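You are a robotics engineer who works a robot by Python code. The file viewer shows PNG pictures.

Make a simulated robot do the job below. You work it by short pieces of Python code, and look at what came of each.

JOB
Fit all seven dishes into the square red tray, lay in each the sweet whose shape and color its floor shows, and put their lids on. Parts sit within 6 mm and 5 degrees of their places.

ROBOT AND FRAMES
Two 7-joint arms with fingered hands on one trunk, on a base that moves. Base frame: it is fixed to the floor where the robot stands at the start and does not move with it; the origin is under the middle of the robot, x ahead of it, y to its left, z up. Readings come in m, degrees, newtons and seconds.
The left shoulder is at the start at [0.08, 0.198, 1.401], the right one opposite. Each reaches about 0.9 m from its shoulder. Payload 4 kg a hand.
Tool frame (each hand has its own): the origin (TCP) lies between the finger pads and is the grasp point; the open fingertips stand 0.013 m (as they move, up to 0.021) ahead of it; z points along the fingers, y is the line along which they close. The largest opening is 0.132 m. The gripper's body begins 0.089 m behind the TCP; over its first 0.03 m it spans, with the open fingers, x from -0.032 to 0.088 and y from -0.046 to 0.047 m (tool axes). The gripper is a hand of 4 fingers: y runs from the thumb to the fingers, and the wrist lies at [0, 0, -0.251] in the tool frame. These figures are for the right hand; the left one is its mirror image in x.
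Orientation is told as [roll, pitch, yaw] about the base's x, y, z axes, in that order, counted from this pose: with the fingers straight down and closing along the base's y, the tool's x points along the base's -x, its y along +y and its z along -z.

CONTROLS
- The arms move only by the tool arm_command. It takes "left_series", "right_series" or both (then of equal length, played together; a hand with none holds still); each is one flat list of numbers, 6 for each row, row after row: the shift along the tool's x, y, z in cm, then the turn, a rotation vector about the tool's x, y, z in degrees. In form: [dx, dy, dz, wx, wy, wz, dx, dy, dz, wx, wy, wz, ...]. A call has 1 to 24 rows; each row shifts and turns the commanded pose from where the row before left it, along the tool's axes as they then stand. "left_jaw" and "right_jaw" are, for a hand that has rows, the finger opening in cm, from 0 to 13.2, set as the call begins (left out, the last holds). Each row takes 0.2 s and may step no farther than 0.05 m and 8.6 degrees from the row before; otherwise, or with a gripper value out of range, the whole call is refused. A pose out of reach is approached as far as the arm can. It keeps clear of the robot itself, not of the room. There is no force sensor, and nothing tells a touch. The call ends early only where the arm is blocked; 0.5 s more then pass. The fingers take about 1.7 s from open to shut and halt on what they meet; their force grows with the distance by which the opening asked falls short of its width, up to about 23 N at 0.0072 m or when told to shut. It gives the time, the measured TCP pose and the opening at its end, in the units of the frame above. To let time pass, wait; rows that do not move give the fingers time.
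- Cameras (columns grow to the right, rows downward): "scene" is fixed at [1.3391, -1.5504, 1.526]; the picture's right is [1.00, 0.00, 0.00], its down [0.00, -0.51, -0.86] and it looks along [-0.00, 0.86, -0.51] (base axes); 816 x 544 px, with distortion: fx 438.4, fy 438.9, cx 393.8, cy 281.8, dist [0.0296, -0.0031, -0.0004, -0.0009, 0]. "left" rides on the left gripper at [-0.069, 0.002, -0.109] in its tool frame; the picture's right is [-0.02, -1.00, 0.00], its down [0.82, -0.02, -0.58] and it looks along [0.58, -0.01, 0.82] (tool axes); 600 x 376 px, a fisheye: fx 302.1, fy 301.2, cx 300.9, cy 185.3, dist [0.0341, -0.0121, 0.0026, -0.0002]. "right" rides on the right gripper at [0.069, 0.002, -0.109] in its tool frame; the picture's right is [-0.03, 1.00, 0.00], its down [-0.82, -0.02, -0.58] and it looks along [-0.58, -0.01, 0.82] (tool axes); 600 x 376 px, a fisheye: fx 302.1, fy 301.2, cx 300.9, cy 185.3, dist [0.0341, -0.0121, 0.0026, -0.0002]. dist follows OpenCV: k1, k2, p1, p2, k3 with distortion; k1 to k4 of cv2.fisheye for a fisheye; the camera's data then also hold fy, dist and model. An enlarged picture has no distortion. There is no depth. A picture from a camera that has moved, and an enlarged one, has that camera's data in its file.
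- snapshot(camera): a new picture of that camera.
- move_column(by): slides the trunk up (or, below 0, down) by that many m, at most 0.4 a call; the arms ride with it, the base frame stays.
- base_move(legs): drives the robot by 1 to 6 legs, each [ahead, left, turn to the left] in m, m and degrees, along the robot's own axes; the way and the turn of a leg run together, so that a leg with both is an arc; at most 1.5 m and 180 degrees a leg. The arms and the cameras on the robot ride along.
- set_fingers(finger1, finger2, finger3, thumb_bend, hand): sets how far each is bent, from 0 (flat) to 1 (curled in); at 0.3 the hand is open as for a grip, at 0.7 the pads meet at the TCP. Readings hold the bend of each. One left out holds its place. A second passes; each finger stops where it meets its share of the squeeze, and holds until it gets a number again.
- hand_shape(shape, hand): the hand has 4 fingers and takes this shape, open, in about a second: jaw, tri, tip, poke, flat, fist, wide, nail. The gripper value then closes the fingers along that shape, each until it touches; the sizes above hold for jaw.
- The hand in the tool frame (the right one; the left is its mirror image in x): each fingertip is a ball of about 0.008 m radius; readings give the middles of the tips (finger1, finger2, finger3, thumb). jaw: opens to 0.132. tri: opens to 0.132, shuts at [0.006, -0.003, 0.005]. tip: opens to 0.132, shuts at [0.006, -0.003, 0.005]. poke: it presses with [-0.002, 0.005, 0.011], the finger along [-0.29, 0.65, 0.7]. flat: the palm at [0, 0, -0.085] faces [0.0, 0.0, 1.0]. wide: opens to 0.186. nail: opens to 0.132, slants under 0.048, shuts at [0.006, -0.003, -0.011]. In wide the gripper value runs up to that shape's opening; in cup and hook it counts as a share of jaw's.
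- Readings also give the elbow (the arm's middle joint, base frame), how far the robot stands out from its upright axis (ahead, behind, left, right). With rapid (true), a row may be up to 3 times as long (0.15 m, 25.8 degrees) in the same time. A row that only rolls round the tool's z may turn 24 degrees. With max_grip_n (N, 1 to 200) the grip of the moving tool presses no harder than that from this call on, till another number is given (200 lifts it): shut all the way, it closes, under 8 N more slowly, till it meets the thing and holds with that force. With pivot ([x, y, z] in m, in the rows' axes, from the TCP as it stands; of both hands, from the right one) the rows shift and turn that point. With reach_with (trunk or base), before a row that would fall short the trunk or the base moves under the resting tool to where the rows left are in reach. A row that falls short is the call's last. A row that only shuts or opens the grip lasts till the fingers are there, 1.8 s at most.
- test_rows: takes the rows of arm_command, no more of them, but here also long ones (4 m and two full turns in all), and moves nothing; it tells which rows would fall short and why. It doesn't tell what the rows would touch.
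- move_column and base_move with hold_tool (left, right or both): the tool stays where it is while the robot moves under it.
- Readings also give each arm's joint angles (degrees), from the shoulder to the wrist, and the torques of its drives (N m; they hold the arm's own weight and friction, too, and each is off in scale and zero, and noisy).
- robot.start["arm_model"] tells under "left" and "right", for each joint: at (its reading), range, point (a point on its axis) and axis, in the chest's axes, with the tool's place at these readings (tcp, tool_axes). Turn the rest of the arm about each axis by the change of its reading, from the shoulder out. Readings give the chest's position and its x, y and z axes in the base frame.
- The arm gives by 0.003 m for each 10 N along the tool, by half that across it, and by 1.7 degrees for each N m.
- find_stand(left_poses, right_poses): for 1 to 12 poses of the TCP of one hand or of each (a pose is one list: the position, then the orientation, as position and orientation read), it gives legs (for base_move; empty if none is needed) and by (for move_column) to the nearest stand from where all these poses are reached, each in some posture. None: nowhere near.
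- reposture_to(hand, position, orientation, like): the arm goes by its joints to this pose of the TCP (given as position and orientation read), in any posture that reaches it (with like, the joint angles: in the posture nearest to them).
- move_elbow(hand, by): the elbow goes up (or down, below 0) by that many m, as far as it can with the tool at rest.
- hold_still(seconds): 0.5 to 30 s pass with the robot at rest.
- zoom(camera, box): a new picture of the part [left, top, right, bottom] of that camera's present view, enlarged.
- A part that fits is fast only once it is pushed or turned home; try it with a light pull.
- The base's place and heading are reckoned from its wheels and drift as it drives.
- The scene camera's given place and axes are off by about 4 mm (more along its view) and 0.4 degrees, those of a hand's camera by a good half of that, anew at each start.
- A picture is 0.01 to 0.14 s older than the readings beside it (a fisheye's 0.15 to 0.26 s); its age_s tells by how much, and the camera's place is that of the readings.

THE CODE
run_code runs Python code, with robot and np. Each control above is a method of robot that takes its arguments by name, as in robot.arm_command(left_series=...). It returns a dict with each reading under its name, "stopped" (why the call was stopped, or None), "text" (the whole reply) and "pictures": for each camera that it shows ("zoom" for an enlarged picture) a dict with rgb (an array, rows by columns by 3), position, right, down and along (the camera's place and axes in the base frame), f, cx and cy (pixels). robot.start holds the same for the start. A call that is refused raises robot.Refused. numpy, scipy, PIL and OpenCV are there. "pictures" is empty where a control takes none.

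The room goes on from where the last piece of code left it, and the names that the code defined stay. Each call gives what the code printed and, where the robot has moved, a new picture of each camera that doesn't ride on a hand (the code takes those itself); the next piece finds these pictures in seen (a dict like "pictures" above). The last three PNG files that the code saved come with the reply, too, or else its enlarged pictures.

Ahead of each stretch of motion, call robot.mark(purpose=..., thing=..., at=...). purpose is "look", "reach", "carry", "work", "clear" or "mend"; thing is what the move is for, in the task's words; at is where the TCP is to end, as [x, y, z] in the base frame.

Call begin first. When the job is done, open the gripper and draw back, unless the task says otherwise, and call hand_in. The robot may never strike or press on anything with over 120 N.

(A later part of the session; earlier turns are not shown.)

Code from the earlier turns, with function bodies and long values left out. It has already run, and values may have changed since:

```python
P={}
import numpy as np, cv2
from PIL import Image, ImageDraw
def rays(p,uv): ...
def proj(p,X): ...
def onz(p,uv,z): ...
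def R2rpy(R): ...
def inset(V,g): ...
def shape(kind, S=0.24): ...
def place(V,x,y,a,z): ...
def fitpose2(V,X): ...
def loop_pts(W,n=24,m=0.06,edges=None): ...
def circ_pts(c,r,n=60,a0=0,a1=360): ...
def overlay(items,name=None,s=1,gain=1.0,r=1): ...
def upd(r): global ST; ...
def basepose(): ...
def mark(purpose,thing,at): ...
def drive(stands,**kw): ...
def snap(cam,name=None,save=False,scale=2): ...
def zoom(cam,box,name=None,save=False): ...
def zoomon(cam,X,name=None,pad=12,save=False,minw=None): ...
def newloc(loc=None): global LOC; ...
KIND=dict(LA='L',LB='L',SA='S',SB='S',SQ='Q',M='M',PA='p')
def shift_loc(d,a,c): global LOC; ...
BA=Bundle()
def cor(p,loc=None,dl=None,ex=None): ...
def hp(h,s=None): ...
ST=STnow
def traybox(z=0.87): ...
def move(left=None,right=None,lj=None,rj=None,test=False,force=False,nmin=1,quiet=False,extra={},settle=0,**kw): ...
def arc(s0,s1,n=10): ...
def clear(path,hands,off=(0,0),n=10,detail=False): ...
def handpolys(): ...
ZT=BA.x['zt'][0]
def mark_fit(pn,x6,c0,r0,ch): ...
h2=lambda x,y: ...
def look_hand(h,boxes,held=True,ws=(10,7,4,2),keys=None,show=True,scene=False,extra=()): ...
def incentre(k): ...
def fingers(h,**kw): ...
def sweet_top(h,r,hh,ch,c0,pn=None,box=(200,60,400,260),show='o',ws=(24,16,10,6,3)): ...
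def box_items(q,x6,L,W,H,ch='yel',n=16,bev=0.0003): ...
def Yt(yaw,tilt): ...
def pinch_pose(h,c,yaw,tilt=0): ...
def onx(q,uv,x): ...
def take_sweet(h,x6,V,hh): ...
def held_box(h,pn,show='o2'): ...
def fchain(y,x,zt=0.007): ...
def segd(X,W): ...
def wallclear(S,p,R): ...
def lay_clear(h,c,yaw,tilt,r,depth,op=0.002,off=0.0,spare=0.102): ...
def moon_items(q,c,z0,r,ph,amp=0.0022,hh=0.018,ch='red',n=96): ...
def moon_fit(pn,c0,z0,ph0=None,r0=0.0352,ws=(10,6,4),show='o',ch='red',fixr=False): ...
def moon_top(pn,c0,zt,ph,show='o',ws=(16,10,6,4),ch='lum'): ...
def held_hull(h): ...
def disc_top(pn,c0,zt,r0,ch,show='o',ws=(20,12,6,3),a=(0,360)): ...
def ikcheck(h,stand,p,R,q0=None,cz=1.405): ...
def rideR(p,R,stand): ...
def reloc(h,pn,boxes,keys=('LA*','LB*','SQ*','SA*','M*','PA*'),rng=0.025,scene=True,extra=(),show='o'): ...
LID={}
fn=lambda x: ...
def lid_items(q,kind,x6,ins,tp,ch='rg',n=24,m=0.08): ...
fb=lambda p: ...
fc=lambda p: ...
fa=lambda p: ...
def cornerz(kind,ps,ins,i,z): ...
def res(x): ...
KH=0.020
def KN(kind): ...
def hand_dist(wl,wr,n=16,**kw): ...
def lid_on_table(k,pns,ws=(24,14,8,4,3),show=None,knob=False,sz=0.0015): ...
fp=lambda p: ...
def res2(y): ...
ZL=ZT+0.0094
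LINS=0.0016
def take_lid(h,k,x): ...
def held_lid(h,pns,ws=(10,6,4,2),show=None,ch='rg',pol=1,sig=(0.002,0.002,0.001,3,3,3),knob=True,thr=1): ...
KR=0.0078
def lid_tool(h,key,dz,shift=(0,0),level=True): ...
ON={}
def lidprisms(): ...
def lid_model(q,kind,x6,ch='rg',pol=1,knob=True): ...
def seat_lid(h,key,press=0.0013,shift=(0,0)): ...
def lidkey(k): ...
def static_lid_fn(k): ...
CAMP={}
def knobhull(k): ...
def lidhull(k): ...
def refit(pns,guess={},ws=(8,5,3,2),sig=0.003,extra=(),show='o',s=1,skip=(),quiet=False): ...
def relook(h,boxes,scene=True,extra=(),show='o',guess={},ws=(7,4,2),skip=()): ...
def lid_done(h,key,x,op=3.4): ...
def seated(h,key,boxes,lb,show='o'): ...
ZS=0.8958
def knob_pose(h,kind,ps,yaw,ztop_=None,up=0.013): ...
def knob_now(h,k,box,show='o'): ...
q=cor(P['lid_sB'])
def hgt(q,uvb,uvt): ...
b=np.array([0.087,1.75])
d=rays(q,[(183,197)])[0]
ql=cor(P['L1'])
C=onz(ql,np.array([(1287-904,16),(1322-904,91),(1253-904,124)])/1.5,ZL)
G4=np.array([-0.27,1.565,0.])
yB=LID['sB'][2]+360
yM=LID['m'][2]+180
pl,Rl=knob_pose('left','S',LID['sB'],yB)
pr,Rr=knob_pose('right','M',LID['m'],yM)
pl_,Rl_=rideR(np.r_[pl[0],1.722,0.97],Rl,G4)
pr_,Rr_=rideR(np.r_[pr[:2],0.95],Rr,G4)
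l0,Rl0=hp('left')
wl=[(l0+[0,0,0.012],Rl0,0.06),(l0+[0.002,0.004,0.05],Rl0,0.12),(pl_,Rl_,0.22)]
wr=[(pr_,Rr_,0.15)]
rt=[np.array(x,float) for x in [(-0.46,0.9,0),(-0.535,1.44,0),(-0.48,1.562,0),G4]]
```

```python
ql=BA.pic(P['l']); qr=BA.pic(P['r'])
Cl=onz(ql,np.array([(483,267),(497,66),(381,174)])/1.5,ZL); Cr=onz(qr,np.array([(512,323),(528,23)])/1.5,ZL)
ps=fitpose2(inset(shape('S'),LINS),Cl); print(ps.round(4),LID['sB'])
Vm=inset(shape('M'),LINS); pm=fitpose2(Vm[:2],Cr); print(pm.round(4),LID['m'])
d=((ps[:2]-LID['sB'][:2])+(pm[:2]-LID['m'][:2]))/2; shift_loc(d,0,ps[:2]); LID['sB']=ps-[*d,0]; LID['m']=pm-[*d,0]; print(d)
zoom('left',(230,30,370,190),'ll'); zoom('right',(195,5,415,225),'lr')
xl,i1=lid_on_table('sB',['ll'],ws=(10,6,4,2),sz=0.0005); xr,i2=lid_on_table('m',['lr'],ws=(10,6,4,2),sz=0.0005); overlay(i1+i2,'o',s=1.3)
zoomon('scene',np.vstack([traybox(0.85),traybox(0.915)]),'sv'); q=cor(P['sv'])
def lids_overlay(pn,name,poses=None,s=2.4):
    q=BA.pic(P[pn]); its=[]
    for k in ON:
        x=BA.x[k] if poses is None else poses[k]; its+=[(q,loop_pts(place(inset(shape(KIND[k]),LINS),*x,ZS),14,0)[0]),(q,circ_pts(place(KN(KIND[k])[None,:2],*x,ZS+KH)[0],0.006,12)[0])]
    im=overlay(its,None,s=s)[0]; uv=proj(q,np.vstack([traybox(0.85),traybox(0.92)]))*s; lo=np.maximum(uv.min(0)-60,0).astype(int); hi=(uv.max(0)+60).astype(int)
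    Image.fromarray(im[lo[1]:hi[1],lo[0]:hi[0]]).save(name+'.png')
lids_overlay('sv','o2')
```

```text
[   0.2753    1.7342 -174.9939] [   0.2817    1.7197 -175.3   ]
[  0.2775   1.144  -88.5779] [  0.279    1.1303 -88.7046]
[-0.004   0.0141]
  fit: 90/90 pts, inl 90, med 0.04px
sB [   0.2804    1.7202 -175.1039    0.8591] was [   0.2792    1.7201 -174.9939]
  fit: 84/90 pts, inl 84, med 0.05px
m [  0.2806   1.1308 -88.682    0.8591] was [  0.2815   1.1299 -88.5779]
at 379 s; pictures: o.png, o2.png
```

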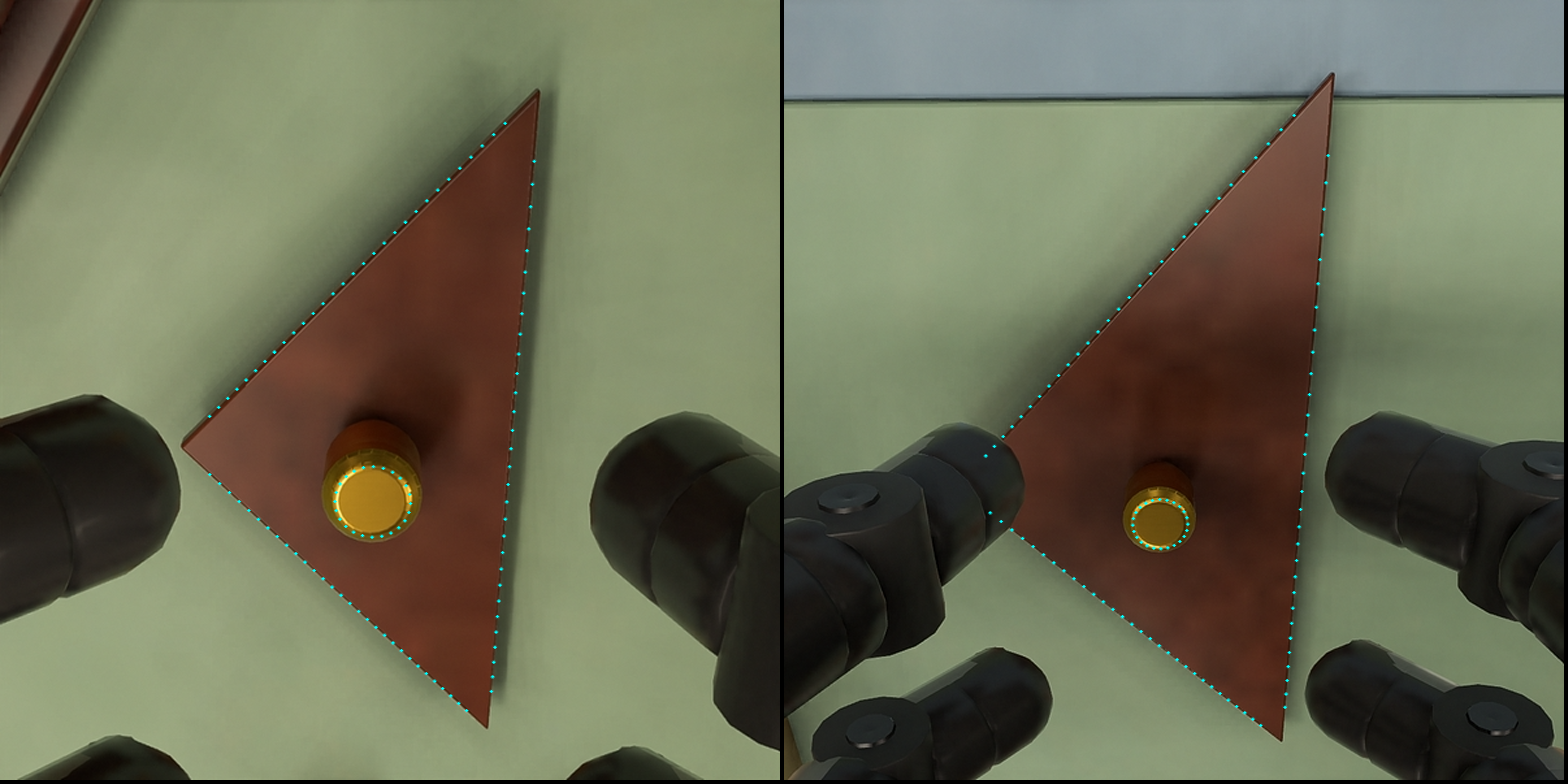

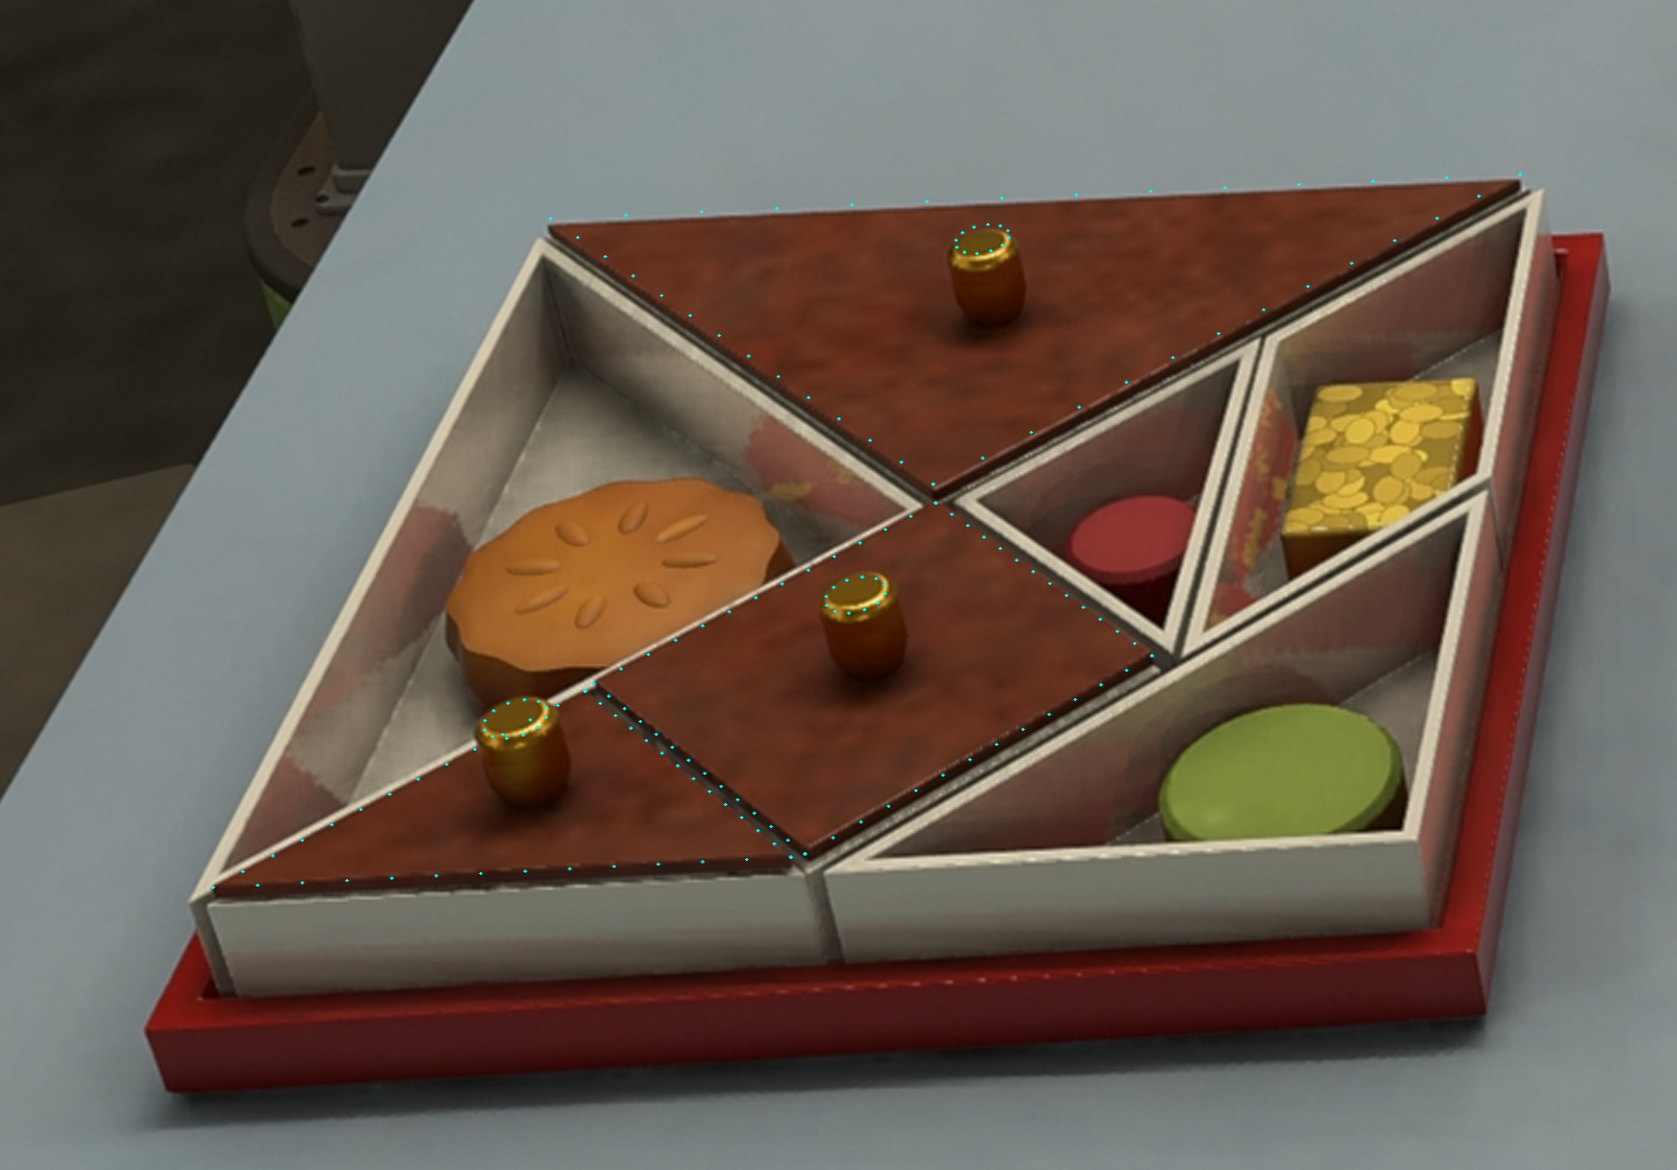

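```python
def static_lid_fn(k):
    kind=KIND[k]; V=inset(shape(kind),LINS)
    def fn(x,q):
        ps=x[lidkey(k)]; z=x['zs'][0]; W=place(V,*ps,0); W0=place(V,*BA.pr[lidkey(k)][0],0); out=[]; o=CAMP.setdefault(id(q['rgb']),q['position'])
        for i in range(len(V)):
            t=W0[(i+1)%len(V)]-W0[i]; face=(o-W0[i])[:2]@np.array([t[1],-t[0]])/np.linalg.norm(t)
            if face<-0.005 or q['cam']=='scene': out.append((*loop_pts(W+[0,0,z],24,0.08,edges=[i]),'col' if face<0 else 'r',0 if face<0 else 1))
        c=place(KN(kind)[None,:2],*ps,z+KH-0.0022)[0]; c0=place(KN(kind)[None,:2],*BA.pr[lidkey(k)][0],0)[0]; az=np.degrees(np.arctan2(*(o[:2]-c0[:2])[::-1]))
        if q['cam']!='scene': out.append((*circ_pts(c,KR,16,az+180-75,az+180+75),'yel',1))
        return out
    return fn
_knobhull=knobhull
def knobhull(k): return np.vstack([circ_pts(place(KN(KIND[k])[None,:2],*BA.x[lidkey(k)],z)[0],0.007,12)[0] for z in (ZS,ZS+0.012)])
BA.x['lidLB*']=np.array([0.1953,0.3648,180.]); CAMP.clear()
n=refit(['sv'],{'lidLB*':np.zeros(3),'lidSA*':np.zeros(3),'lidSQ*':np.zeros(3)},ws=(3,2),show=None)
LID['sB']=xl[:3]; LID['m']=xr[:3]; yB=xl[2]+360; yM=xr[2]+180
pl,Rl=knob_pose('left','S',xl,yB,(xl[3]+ZL)/2); pr,Rr=knob_pose('right','M',xr,yM,(xr[3]+ZL)/2)
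move(left=[(pl+[0,0,0.06],Rl,0.08),(pl+[0,0,0.015],Rl,0.08),(pl,Rl,0.04)],right=[(pr+[0,0,0.05],Rr,0.06),(pr+[0,0,0.015],Rr,0.07),(pr,Rr,0.04)],settle=2)
xl,kl=knob_now('left','sB',(200,80,400,280),'o'); xr,kr=knob_now('right','m',(190,50,440,320),'o2')
```

```text
pts 651 inl 649 med 0.11
dishes {'L1': ([-1.7, 0.1], 0.0), 'M': ([1.3, -0.9], -0.2), 'P': ([1.3, 1.1], 0.4), 'S2': ([1.3, 2.6], -0.0)} lids {'L2': ([-1.1, -0.9], 0.2), 'S1': ([0.7, -0.1], -0.2), 'Q': ([0.2, 0.3], -0.1)}
left [0.263  1.7147 0.8769] [   0.2     0.   -175.28] gap 0.0369 q [-5.5, 14.5, 13.2, 72.7, 136.5, 124.7, 56.1]
right [0.2882 1.1137 0.8787] [-0.1  -0.1  91.22] gap 0.0395 q [27.8, 27.0, 31.2, 26.0, 149.0, 100.9, -59.8]
base [-0.277  1.558  0.416] chest z 1.4054 t 381.7 stopped None
  fit: 73/90 pts, inl 73, med 0.05px
sB [   0.2806    1.7203 -175.1595    0.8588] was [   0.2804    1.7202 -175.1039]
knob foot in tool [0.0186 0.0003 0.0183]
  fit: 58/90 pts, inl 58, med 0.08px
m [  0.2802   1.1315 -88.7404   0.8595] was [  0.2806   1.1308 -88.682 ]
knob foot in tool [-0.0182  0.0009  0.0188]
at 382 s; pictures: scene, o.png, o2.png
```

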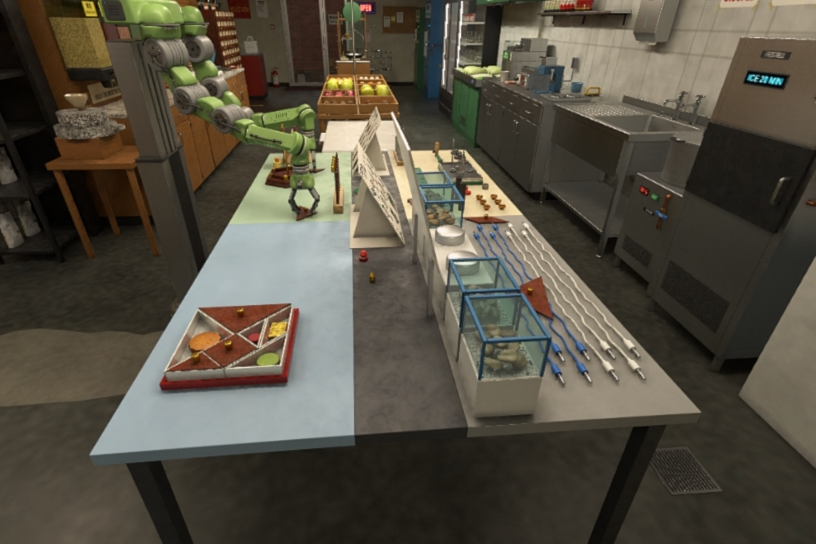

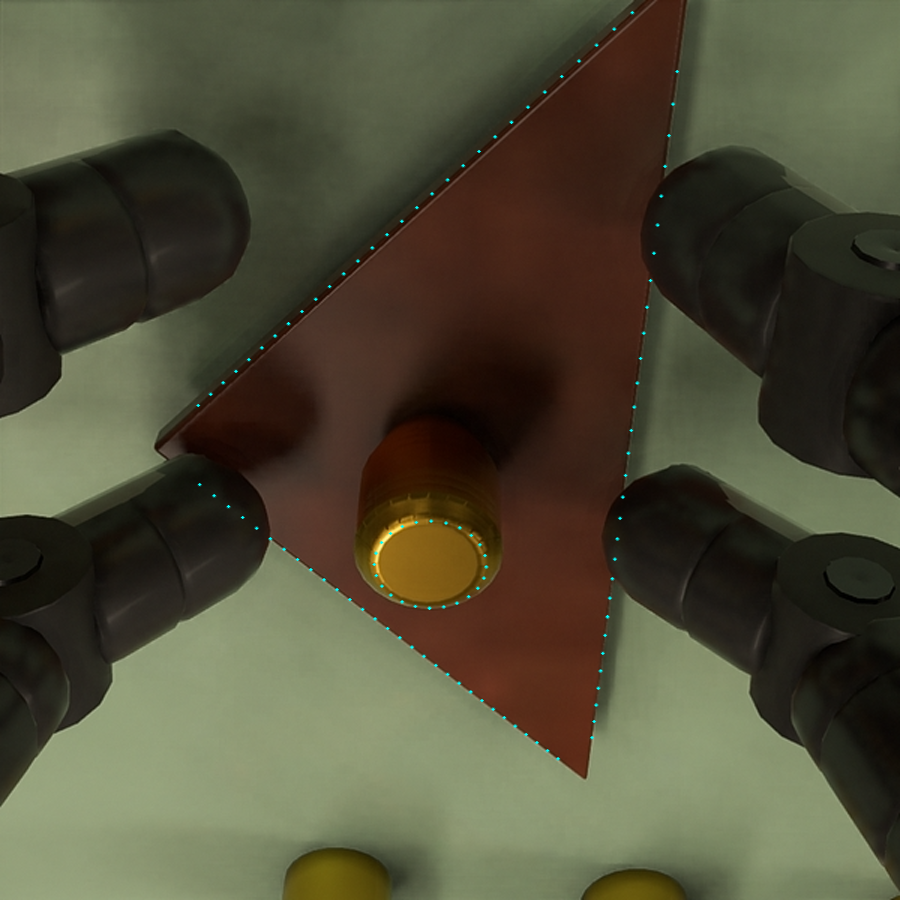

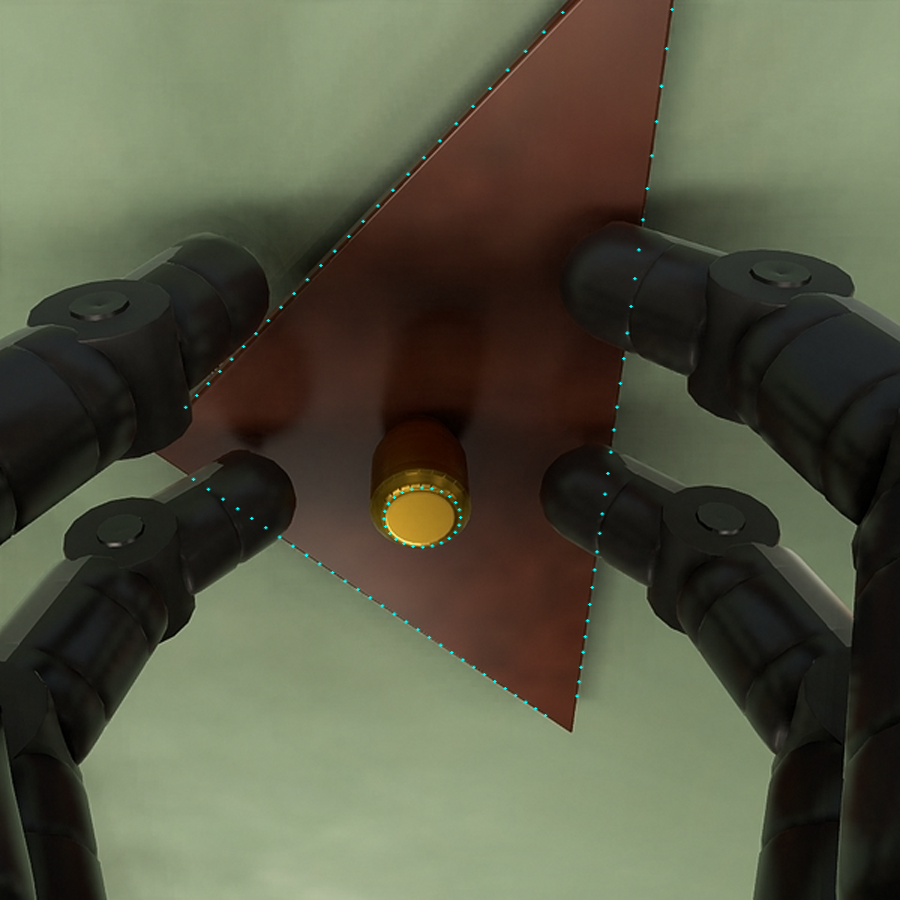

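```python
import inspect
LID['sB']=xl[:3]; LID['m']=xr[:3]
mark('reach','lids of the small and medium triangle dishes',hp('left')[0])
fingers('left',finger2=0.72,finger3=0.72)
fingers('right',finger2=0.72,finger3=0.72)
xl,kbl=knob_now('left','sB',(200,80,400,280),show='ol')
xr,kbr=knob_now('right','m',(190,50,440,320),show='or')
```

```text
left bend [0.59, 0.66, 0.66, 0.59] tips [[-0.018, 0.0263, 0.0047], [0.0174, 0.0137, 0.0059], [0.018, -0.0145, 0.0066], [-0.018, -0.0256, 0.005]] gap 0.0377 None
right bend [0.58, 0.66, 0.66, 0.58] tips [[0.0177, 0.0282, 0.005], [-0.0188, 0.0141, 0.0057], [-0.0186, -0.0141, 0.0061], [0.0174, -0.0285, 0.0055]] gap 0.0414 None
  fit: 62/90 pts, inl 62, med 0.07px
sB [   0.2803    1.7212 -175.1699    0.8585] was [   0.2806    1.7203 -175.1595]
knob foot in tool [ 0.0184 -0.0005  0.019 ]
  fit: 52/90 pts, inl 52, med 0.07px
m [  0.2805   1.1314 -88.8627   0.8601] was [  0.2802   1.1315 -88.7404]
knob foot in tool [-0.0179  0.0007  0.0184]
at 384 s; pictures: scene, ol.png, or.png
```

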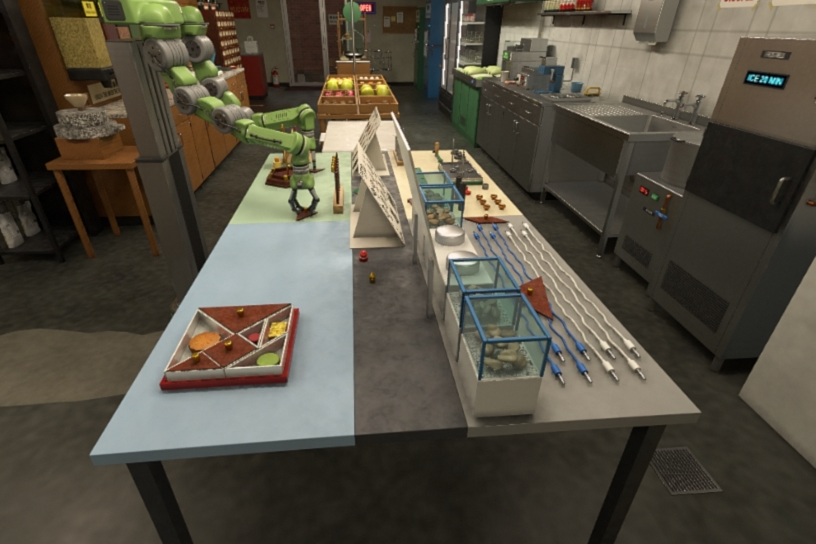

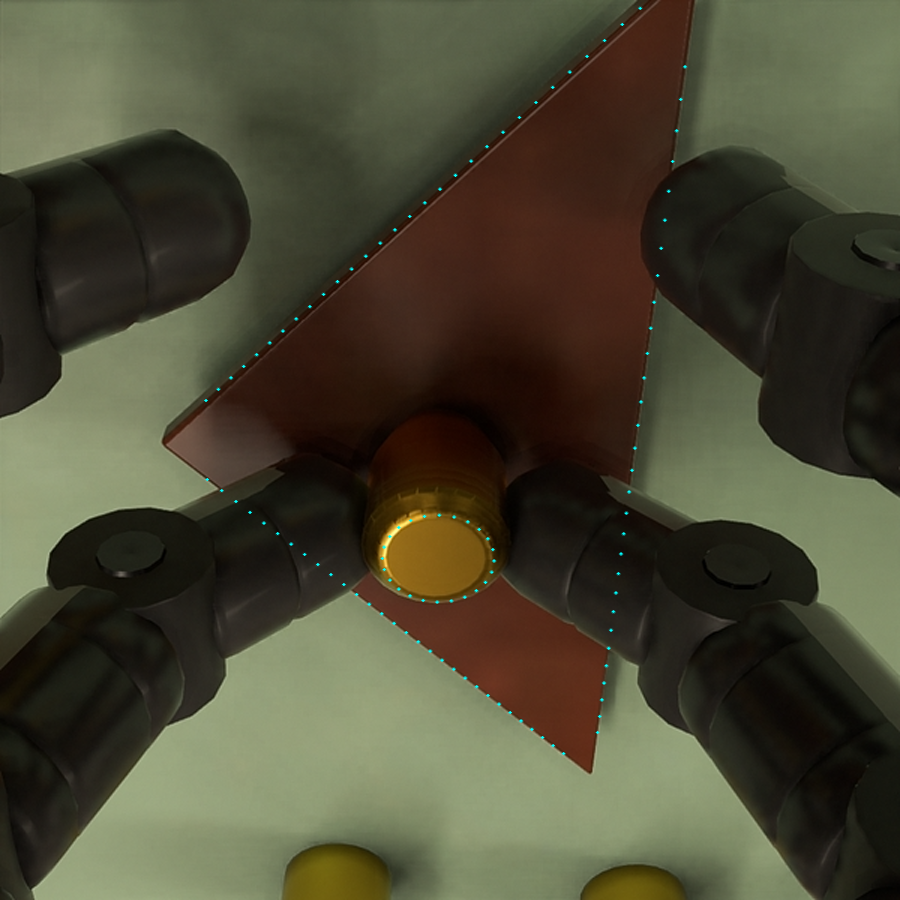

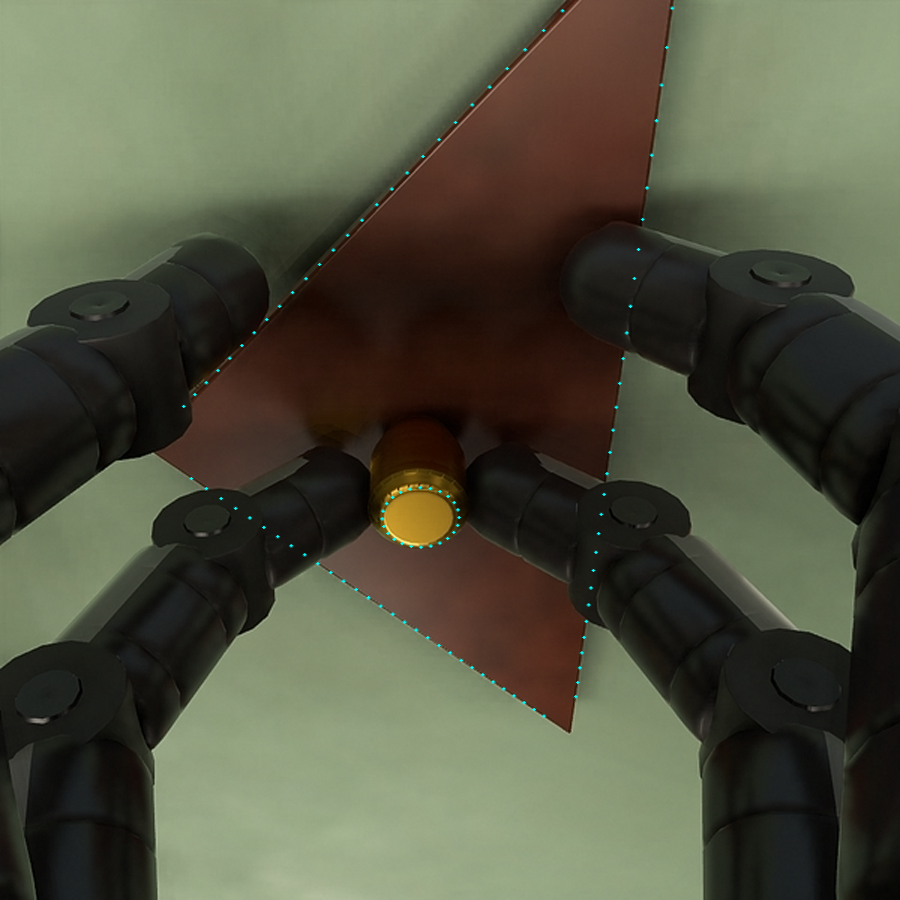

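```python
take_lid('left','sB',xl); take_lid('right','m',xr)
pl,Rl=hp('left'); pr,Rr=hp('right')
mark('carry','lids of the small and medium triangle dishes',pl+[0,0,0.1])
move(left=[(pl+[0,0,0.008],Rl,0.03),(pl+[0,0,0.03],Rl,0.06)],right=[(pr+[0,0,0.008],Rr,0.03),(pr+[0,0,0.03],Rr,0.06)],settle=1)
print(ST['left_fingertips'],ST['right_fingertips'])
zoom('left',(170,30,440,320),'hl'); zoom('right',(170,30,440,320),'hr')
x1,i1=held_lid('left',['hl'],ch='col',pol=0,ws=(6,4,2),thr=0.7,show='ol')
x2,i2=held_lid('right',['hr'],ch='col',pol=0,ws=(6,4,2),thr=0.7,show='or')
```

```text
left [0.2636 1.7149 0.9096] [   0.2     0.   -175.28] gap 0.0377 q [-5.4, 13.1, 17.4, 74.6, 131.3, 132.8, 50.9]
right [0.2876 1.1135 0.9081] [-0.2  -0.1  91.22] gap 0.0414 q [27.8, 23.7, 37.7, 27.5, 146.0, 107.4, -62.8]
base [-0.277  1.558  0.416] chest z 1.4054 t 385.8 stopped None
[[-0.018, 0.0263, 0.0047], [0.0174, 0.0137, 0.0059], [0.018, -0.0145, 0.0066], [-0.018, -0.0256, 0.005]] [[0.0177, 0.0282, 0.005], [-0.0188, 0.0141, 0.0057], [-0.0186, -0.0141, 0.0061], [0.0174, -0.0285, 0.0055]]
  fit: 81/110 pts, inl 81, med 0.07px
left lid at [   0.2786    1.7202    0.8907    1.7737    0.0008 -175.1787] knob in tool [0.0168 0.0002 0.0183] moved [-0.0014 -0.0009  0.0006  1.7531  0.0202  0.0009]
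  fit: 73/110 pts, inl 67, med 0.31px
right lid at [  0.2798   1.1313   0.8886   1.2547   0.2075 -88.9126] knob in tool [-0.0185  0.0003  0.0196] moved [ 0.0004  0.0006 -0.0013  1.2193  0.1981 -0.044 ]
at 386 s; pictures: scene, ol.png, or.png
```

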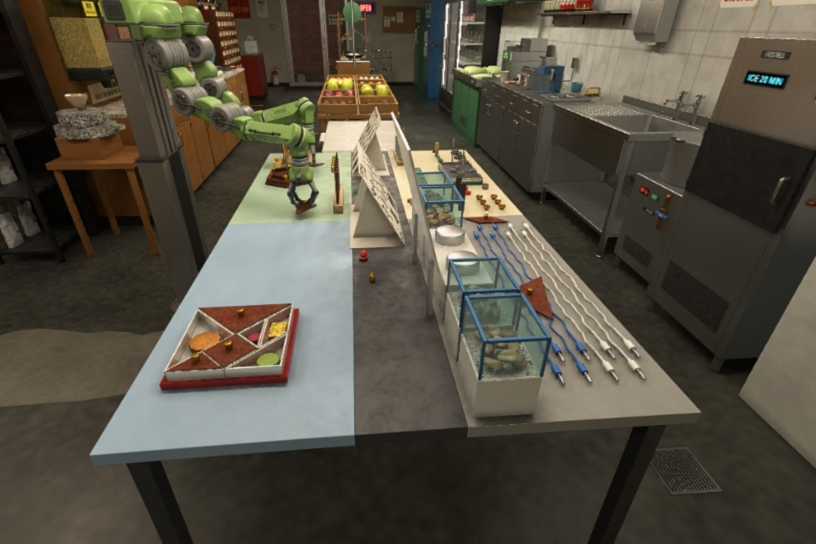

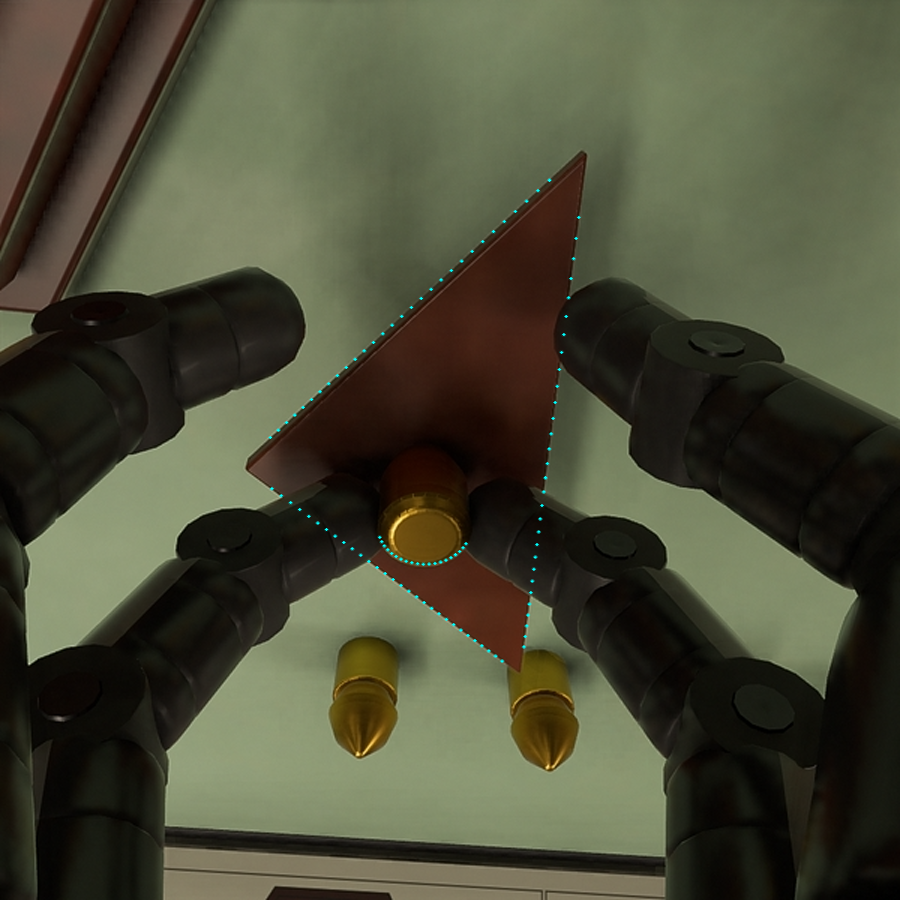

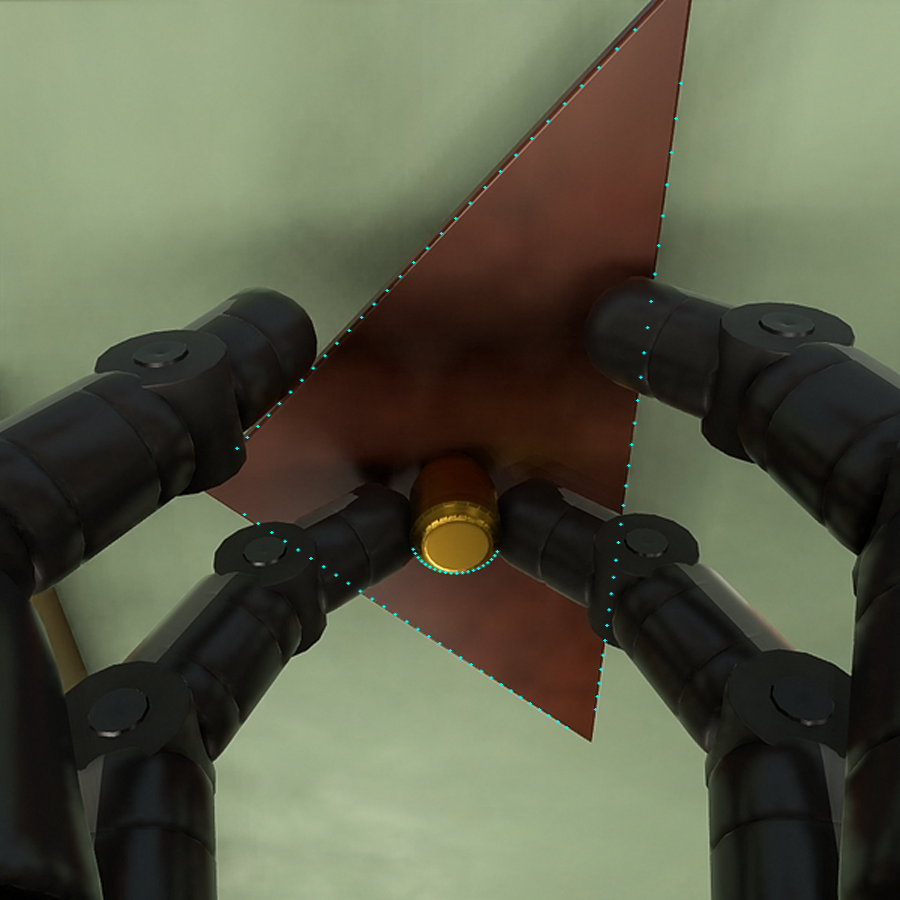

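```python
print({k:BA.x[k].round(4) for k in ['SB*','M*','LA*','PA*']})
for h,key in [('left','SB*'),('right','M*')]:
    p,R=lid_tool(h,key,0.016,level=False); print(h,p.round(4),R2rpy(R).round(1))
    for st in [(-0.28,0.24,0),(-0.26,0.25,0),(-0.24,0.26,0)]:
        print(st,ikcheck(h,st,p,R))
```

```text
{'SB*': array([ 0.2383,  0.2879, 90.0363]), 'M*': array([   0.2784,    0.2044, -135.1123]), 'LA*': array([  0.1154,   0.2853, -89.9483]), 'PA*': array([  0.2883,   0.3164, -89.5718])}
left [0.2337 0.3047 0.9302] [ 0.   0.  89.9]
left radial 0.457 az -17 err 0.0 [-17.   6.  35.  65. 130. 134. -33.]
(-0.28, 0.24, 0) [-17.0368   5.7417  34.5825  65.2061 130.3569 133.9379 -32.7197]
left radial 0.441 az -19 err 0.0 [-19.   2.  35.  69. 129. 136. -32.]
(-0.26, 0.25, 0) [-19.0422   2.3271  35.4319  69.0437 128.7574 136.2449 -32.3175]
left radial 0.426 az -21 err 0.0 [-21.  -1.  36.  73. 127. 138. -32.]
(-0.24, 0.26, 0) [-21.1951  -0.7876  35.9743  72.7435 127.2499 138.3597 -31.6758]
right [0.2703 0.1862 0.9315] [ 0.   0.  45.1]
right radial 0.495 az 17 err 0.0 [-17.  16.  27.  60. 133. 130.  15.]
(-0.28, 0.24, 0) [-16.7771  16.4718  26.7855  60.025  133.073  130.003   14.7208]
right radial 0.473 az 16 err 0.0 [-16.  11.  28.  66. 131. 134.  12.]
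(-0.26, 0.25, 0) [-16.3161  11.3967  28.485   65.6164 130.5036 133.8503  11.6939]
right radial 0.451 az 16 err 0.0 [-16.   7.  30.  71. 128. 137.   9.]
(-0.24, 0.26, 0) [-15.81     6.723   29.6666  71.0472 128.0203 137.3954   8.7075]
at 386 s; pictures: none, as the robot has not moved
```

```python
pl,Rl=hp('left'); pr,Rr=hp('right')
move(left=[(np.r_[pl[:2],0.978],Rl,0.12)],right=[(np.r_[pr[:2],0.975],Rr,0.12)])
route=[(-0.48,1.562,0),(-0.535,1.44,0),(-0.46,0.9,0),(-0.29,0.235,0)]
print(clear([basepose()]+route,handpolys(),(0,0),14,True))
print(ST['left_fingertips'],ST['right_fingertips'])
```

```text
left [0.2633 1.7129 0.9776] [   0.3     0.   -175.28] gap 0.0377 q [-5.6, 9.9, 30.6, 74.1, 116.6, 152.1, 36.4]
right [0.2885 1.1134 0.975 ] [-0.1   0.   91.32] gap 0.0414 q [27.8, 21.4, 48.6, 27.3, 139.2, 119.9, -69.4]
base [-0.277  1.558  0.416] chest z 1.4054 t 387.2 stopped None
{'leg': np.float64(1.145), 'leg0': np.float64(0.08000000000000004), 'sign': np.float64(1.6670352958130101), 'wallA': np.float64(1.4824283665375355), 'wallB': np.float64(0.955), 'wallC': np.float64(2.2300000000000004), 'top': np.float64(0.32000000000000006), 'tank0': np.float64(0.33799154758453376), 'hw0': np.float64(1.2490112310647965), 'tank1': np.float64(0.3004745143949174), 'hw1': np.float64(0.646414098739624)}
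[[-0.018, 0.0263, 0.0047], [0.0174, 0.0137, 0.0059], [0.018, -0.0145, 0.0066], [-0.018, -0.0256, 0.005]] [[0.0177, 0.0282, 0.005], [-0.0188, 0.0141, 0.0057], [-0.0186, -0.0141, 0.0061], [0.0174, -0.0285, 0.0055]]
at 387 s; pictures: scene
```

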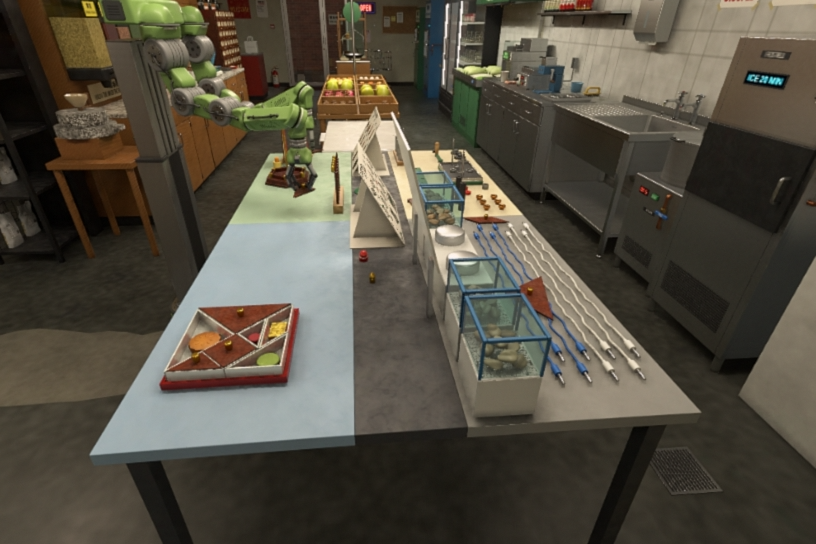

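```python
mark('carry','lids of the small and medium triangle dishes',[0.25,0.39,0.978])
drive(route)
newloc()
robot.hold_still(seconds=0.5)
snap('left','l0')
print(ST['left_fingertips'],ST['right_fingertips'])
from PIL import Image
Image.fromarray(P['l0']['rgb']).resize((1200,752)).save('l0.png')
```

```text
legs [[-0.2033, 0.0051, -0.42], [-0.055, -0.122, 0.0], [0.075, -0.54, 0.0], [0.17, -0.665, 0.0]]
left [0.2566 0.3714 0.9764] [   0.2    -0.   -175.18] gap 0.0377 q [-5.4, 10.0, 30.5, 74.1, 116.7, 152.0, 36.3]
right [ 0.2847 -0.2284  0.9745] [ 0.1  -0.2  91.42] gap 0.0414 q [27.7, 21.1, 48.8, 27.4, 139.0, 120.1, -69.4]
base [-0.28   0.215  0.816] chest z 1.4059 t 396.6 stopped None
[[-0.018, 0.0263, 0.0047], [0.0174, 0.0137, 0.0059], [0.018, -0.0145, 0.0066], [-0.018, -0.0256, 0.005]] [[0.0177, 0.0282, 0.005], [-0.0188, 0.0141, 0.0057], [-0.0186, -0.0141, 0.0061], [0.0174, -0.0285, 0.0055]]
at 397 s; pictures: scene, l0.png
```

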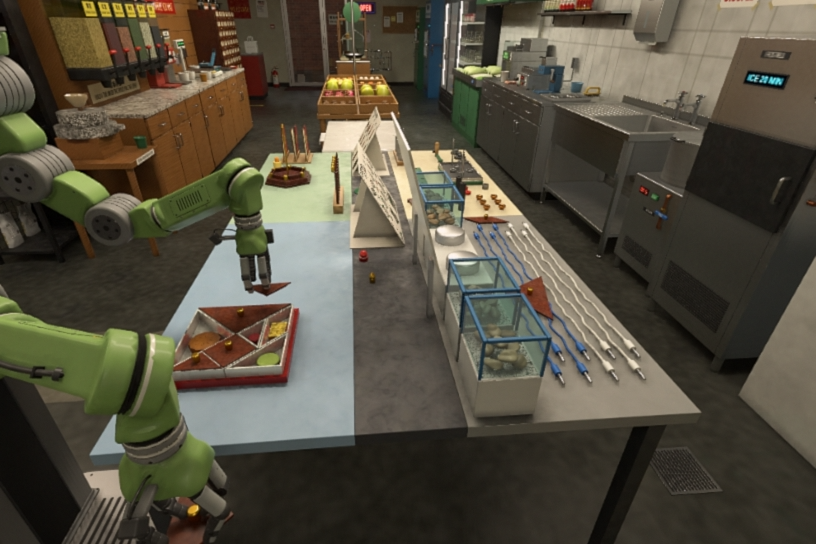

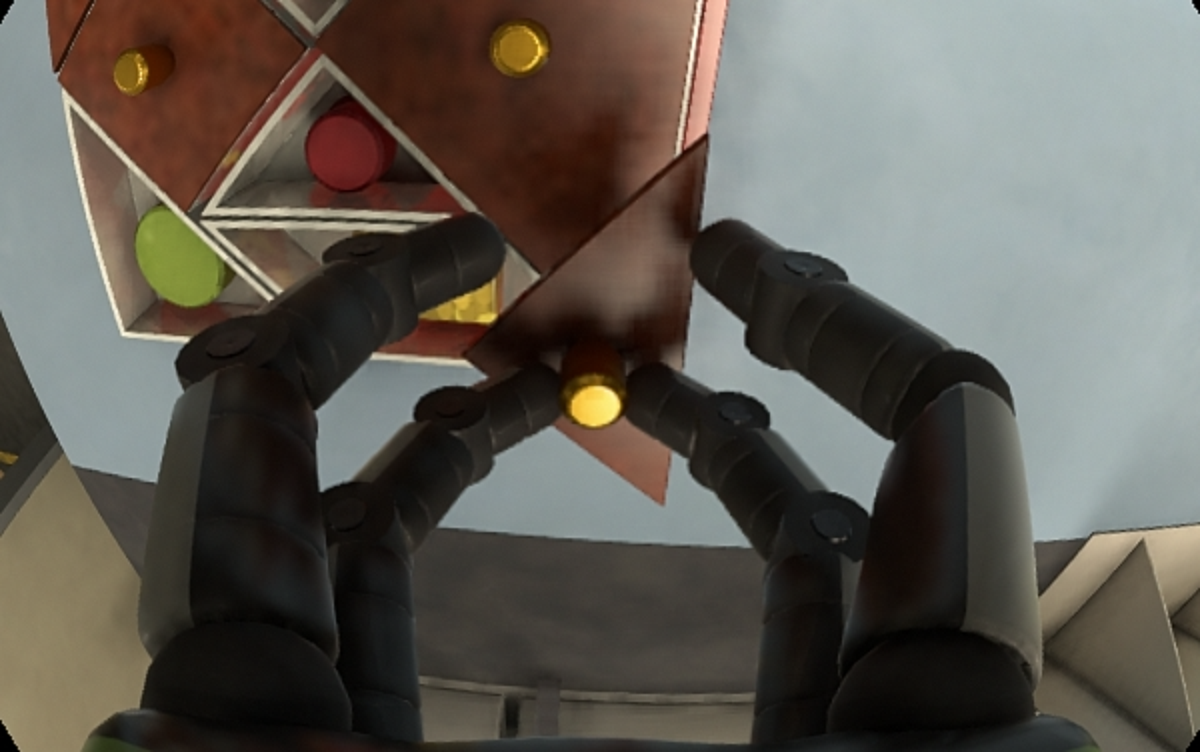

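```python
n=reloc('left','l0',[(10,0,250,190),(150,0,400,190)],keys=('SB*','M*','PA*'),rng=0.04,scene=True)
print(basepose())
```

```text
coarse [ 0.011 -0.008] 1.0 12.6
pts 1062 inl 1018 med 0.21
dishes {'L1': ([-1.6, 0.0], -0.0), 'M': ([1.3, -0.7], -0.2), 'P': ([1.3, 1.0], 0.3), 'S2': ([1.4, 2.6], -0.1)} lids {'L2': ([-1.1, -1.1], 0.1), 'S1': ([1.6, 0.2], -0.2), 'Q': ([0.1, 0.0], -0.2)}
left [0.2467 0.38   0.9762] [   0.2     0.1  -175.96]
[-0.2909  0.2296  0.07  ]
at 397 s; pictures: o.png
```

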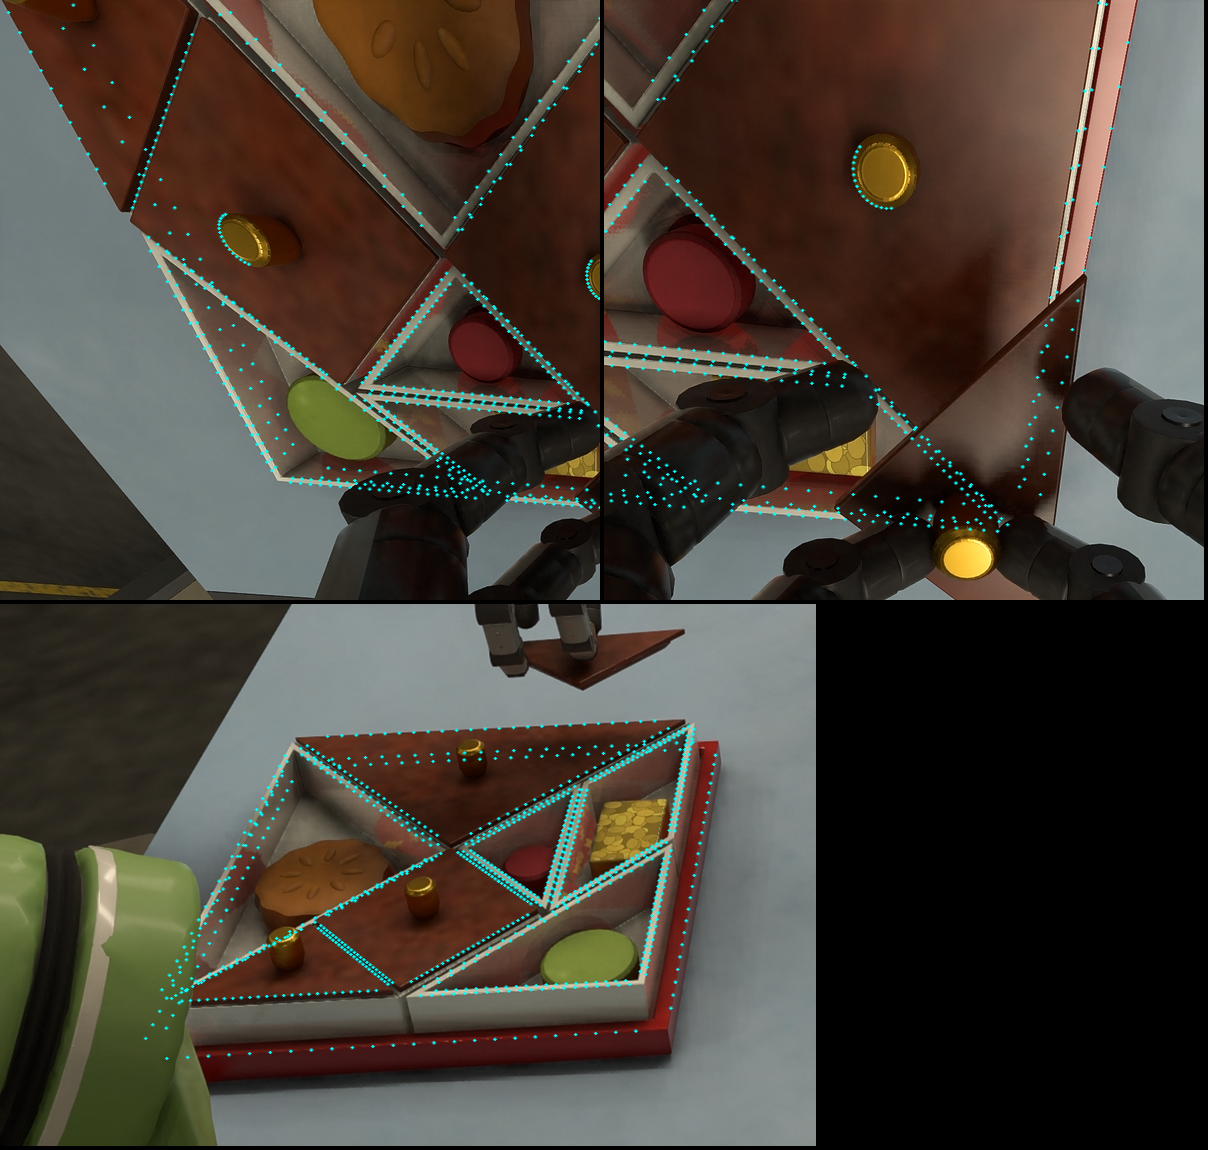

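```python
zoom('left',(170,30,440,320),'hl')
x1,i1=held_lid('left',['hl'],ch='col',pol=0,ws=(6,4,2),thr=0.7)
p,R=lid_tool('left','SB*',0.016,level=False); p0,R0=hp('left')
mark('carry','lid of the small triangle dish',p)
wl=[(np.r_[p[:2],0.962],R),(p,R,0.06)]
move(left=wl,test=True)
move(left=wl,settle=2)
n=relook('left',[(60,0,330,270),(290,0,600,290)],show=None,skip=['SB*'])
zoom('left',(190,60,410,290),'lchk')
x,it=held_lid('left',['lchk','s'],ch='col',pol=0,ws=(5,3,2),thr=0.7,show='o')
print(ST['left_fingertips'],BA.x['SB*'])
```

```text
fit: 79/110 pts, inl 78, med 0.03px
left lid at [   0.263     0.3858    0.9581    1.8851    0.0986 -175.9552] knob in tool [0.0167 0.0002 0.018 ] moved [-0.0002  0.      0.0003  0.1514 -0.0102 -0.1457]
17 rows: in reach
left [0.2359 0.3055 0.9321] [ 0.2   0.1  89.97] gap 0.0377 q [-15.1, 6.3, 35.3, 63.9, 130.7, 133.7, -34.2]
base [-0.29   0.232 -0.33 ] chest z 1.4056 t 401.0 stopped None
pts 861 inl 823 med 0.21
dishes {'L1': ([-1.5, 0.2], -0.0), 'M': ([1.3, -0.9], -0.2), 'P': ([1.3, 1.0], 0.4)} lids {'L2': ([-1.1, -1.1], 0.1), 'S1': ([2.3, 0.2], -0.3), 'Q': ([0.2, 0.1], -0.3)}
left [0.2347 0.3042 0.9301] [ 0.37  0.09 89.77]
  fit: 128/200 pts, inl 116, med 0.23px
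left lid at [ 0.2392  0.2876  0.9122  2.3241  0.1427 89.7738] knob in tool [0.0166 0.0002 0.0177] moved [-0.      0.0001  0.0003  0.2689  0.0551  0.0006]
[[-0.018, 0.0263, 0.0047], [0.0174, 0.0137, 0.0059], [0.018, -0.0145, 0.0066], [-0.018, -0.0256, 0.005]] [ 0.2384  0.2878 89.9317]
at 401 s; pictures: scene, o.png
```

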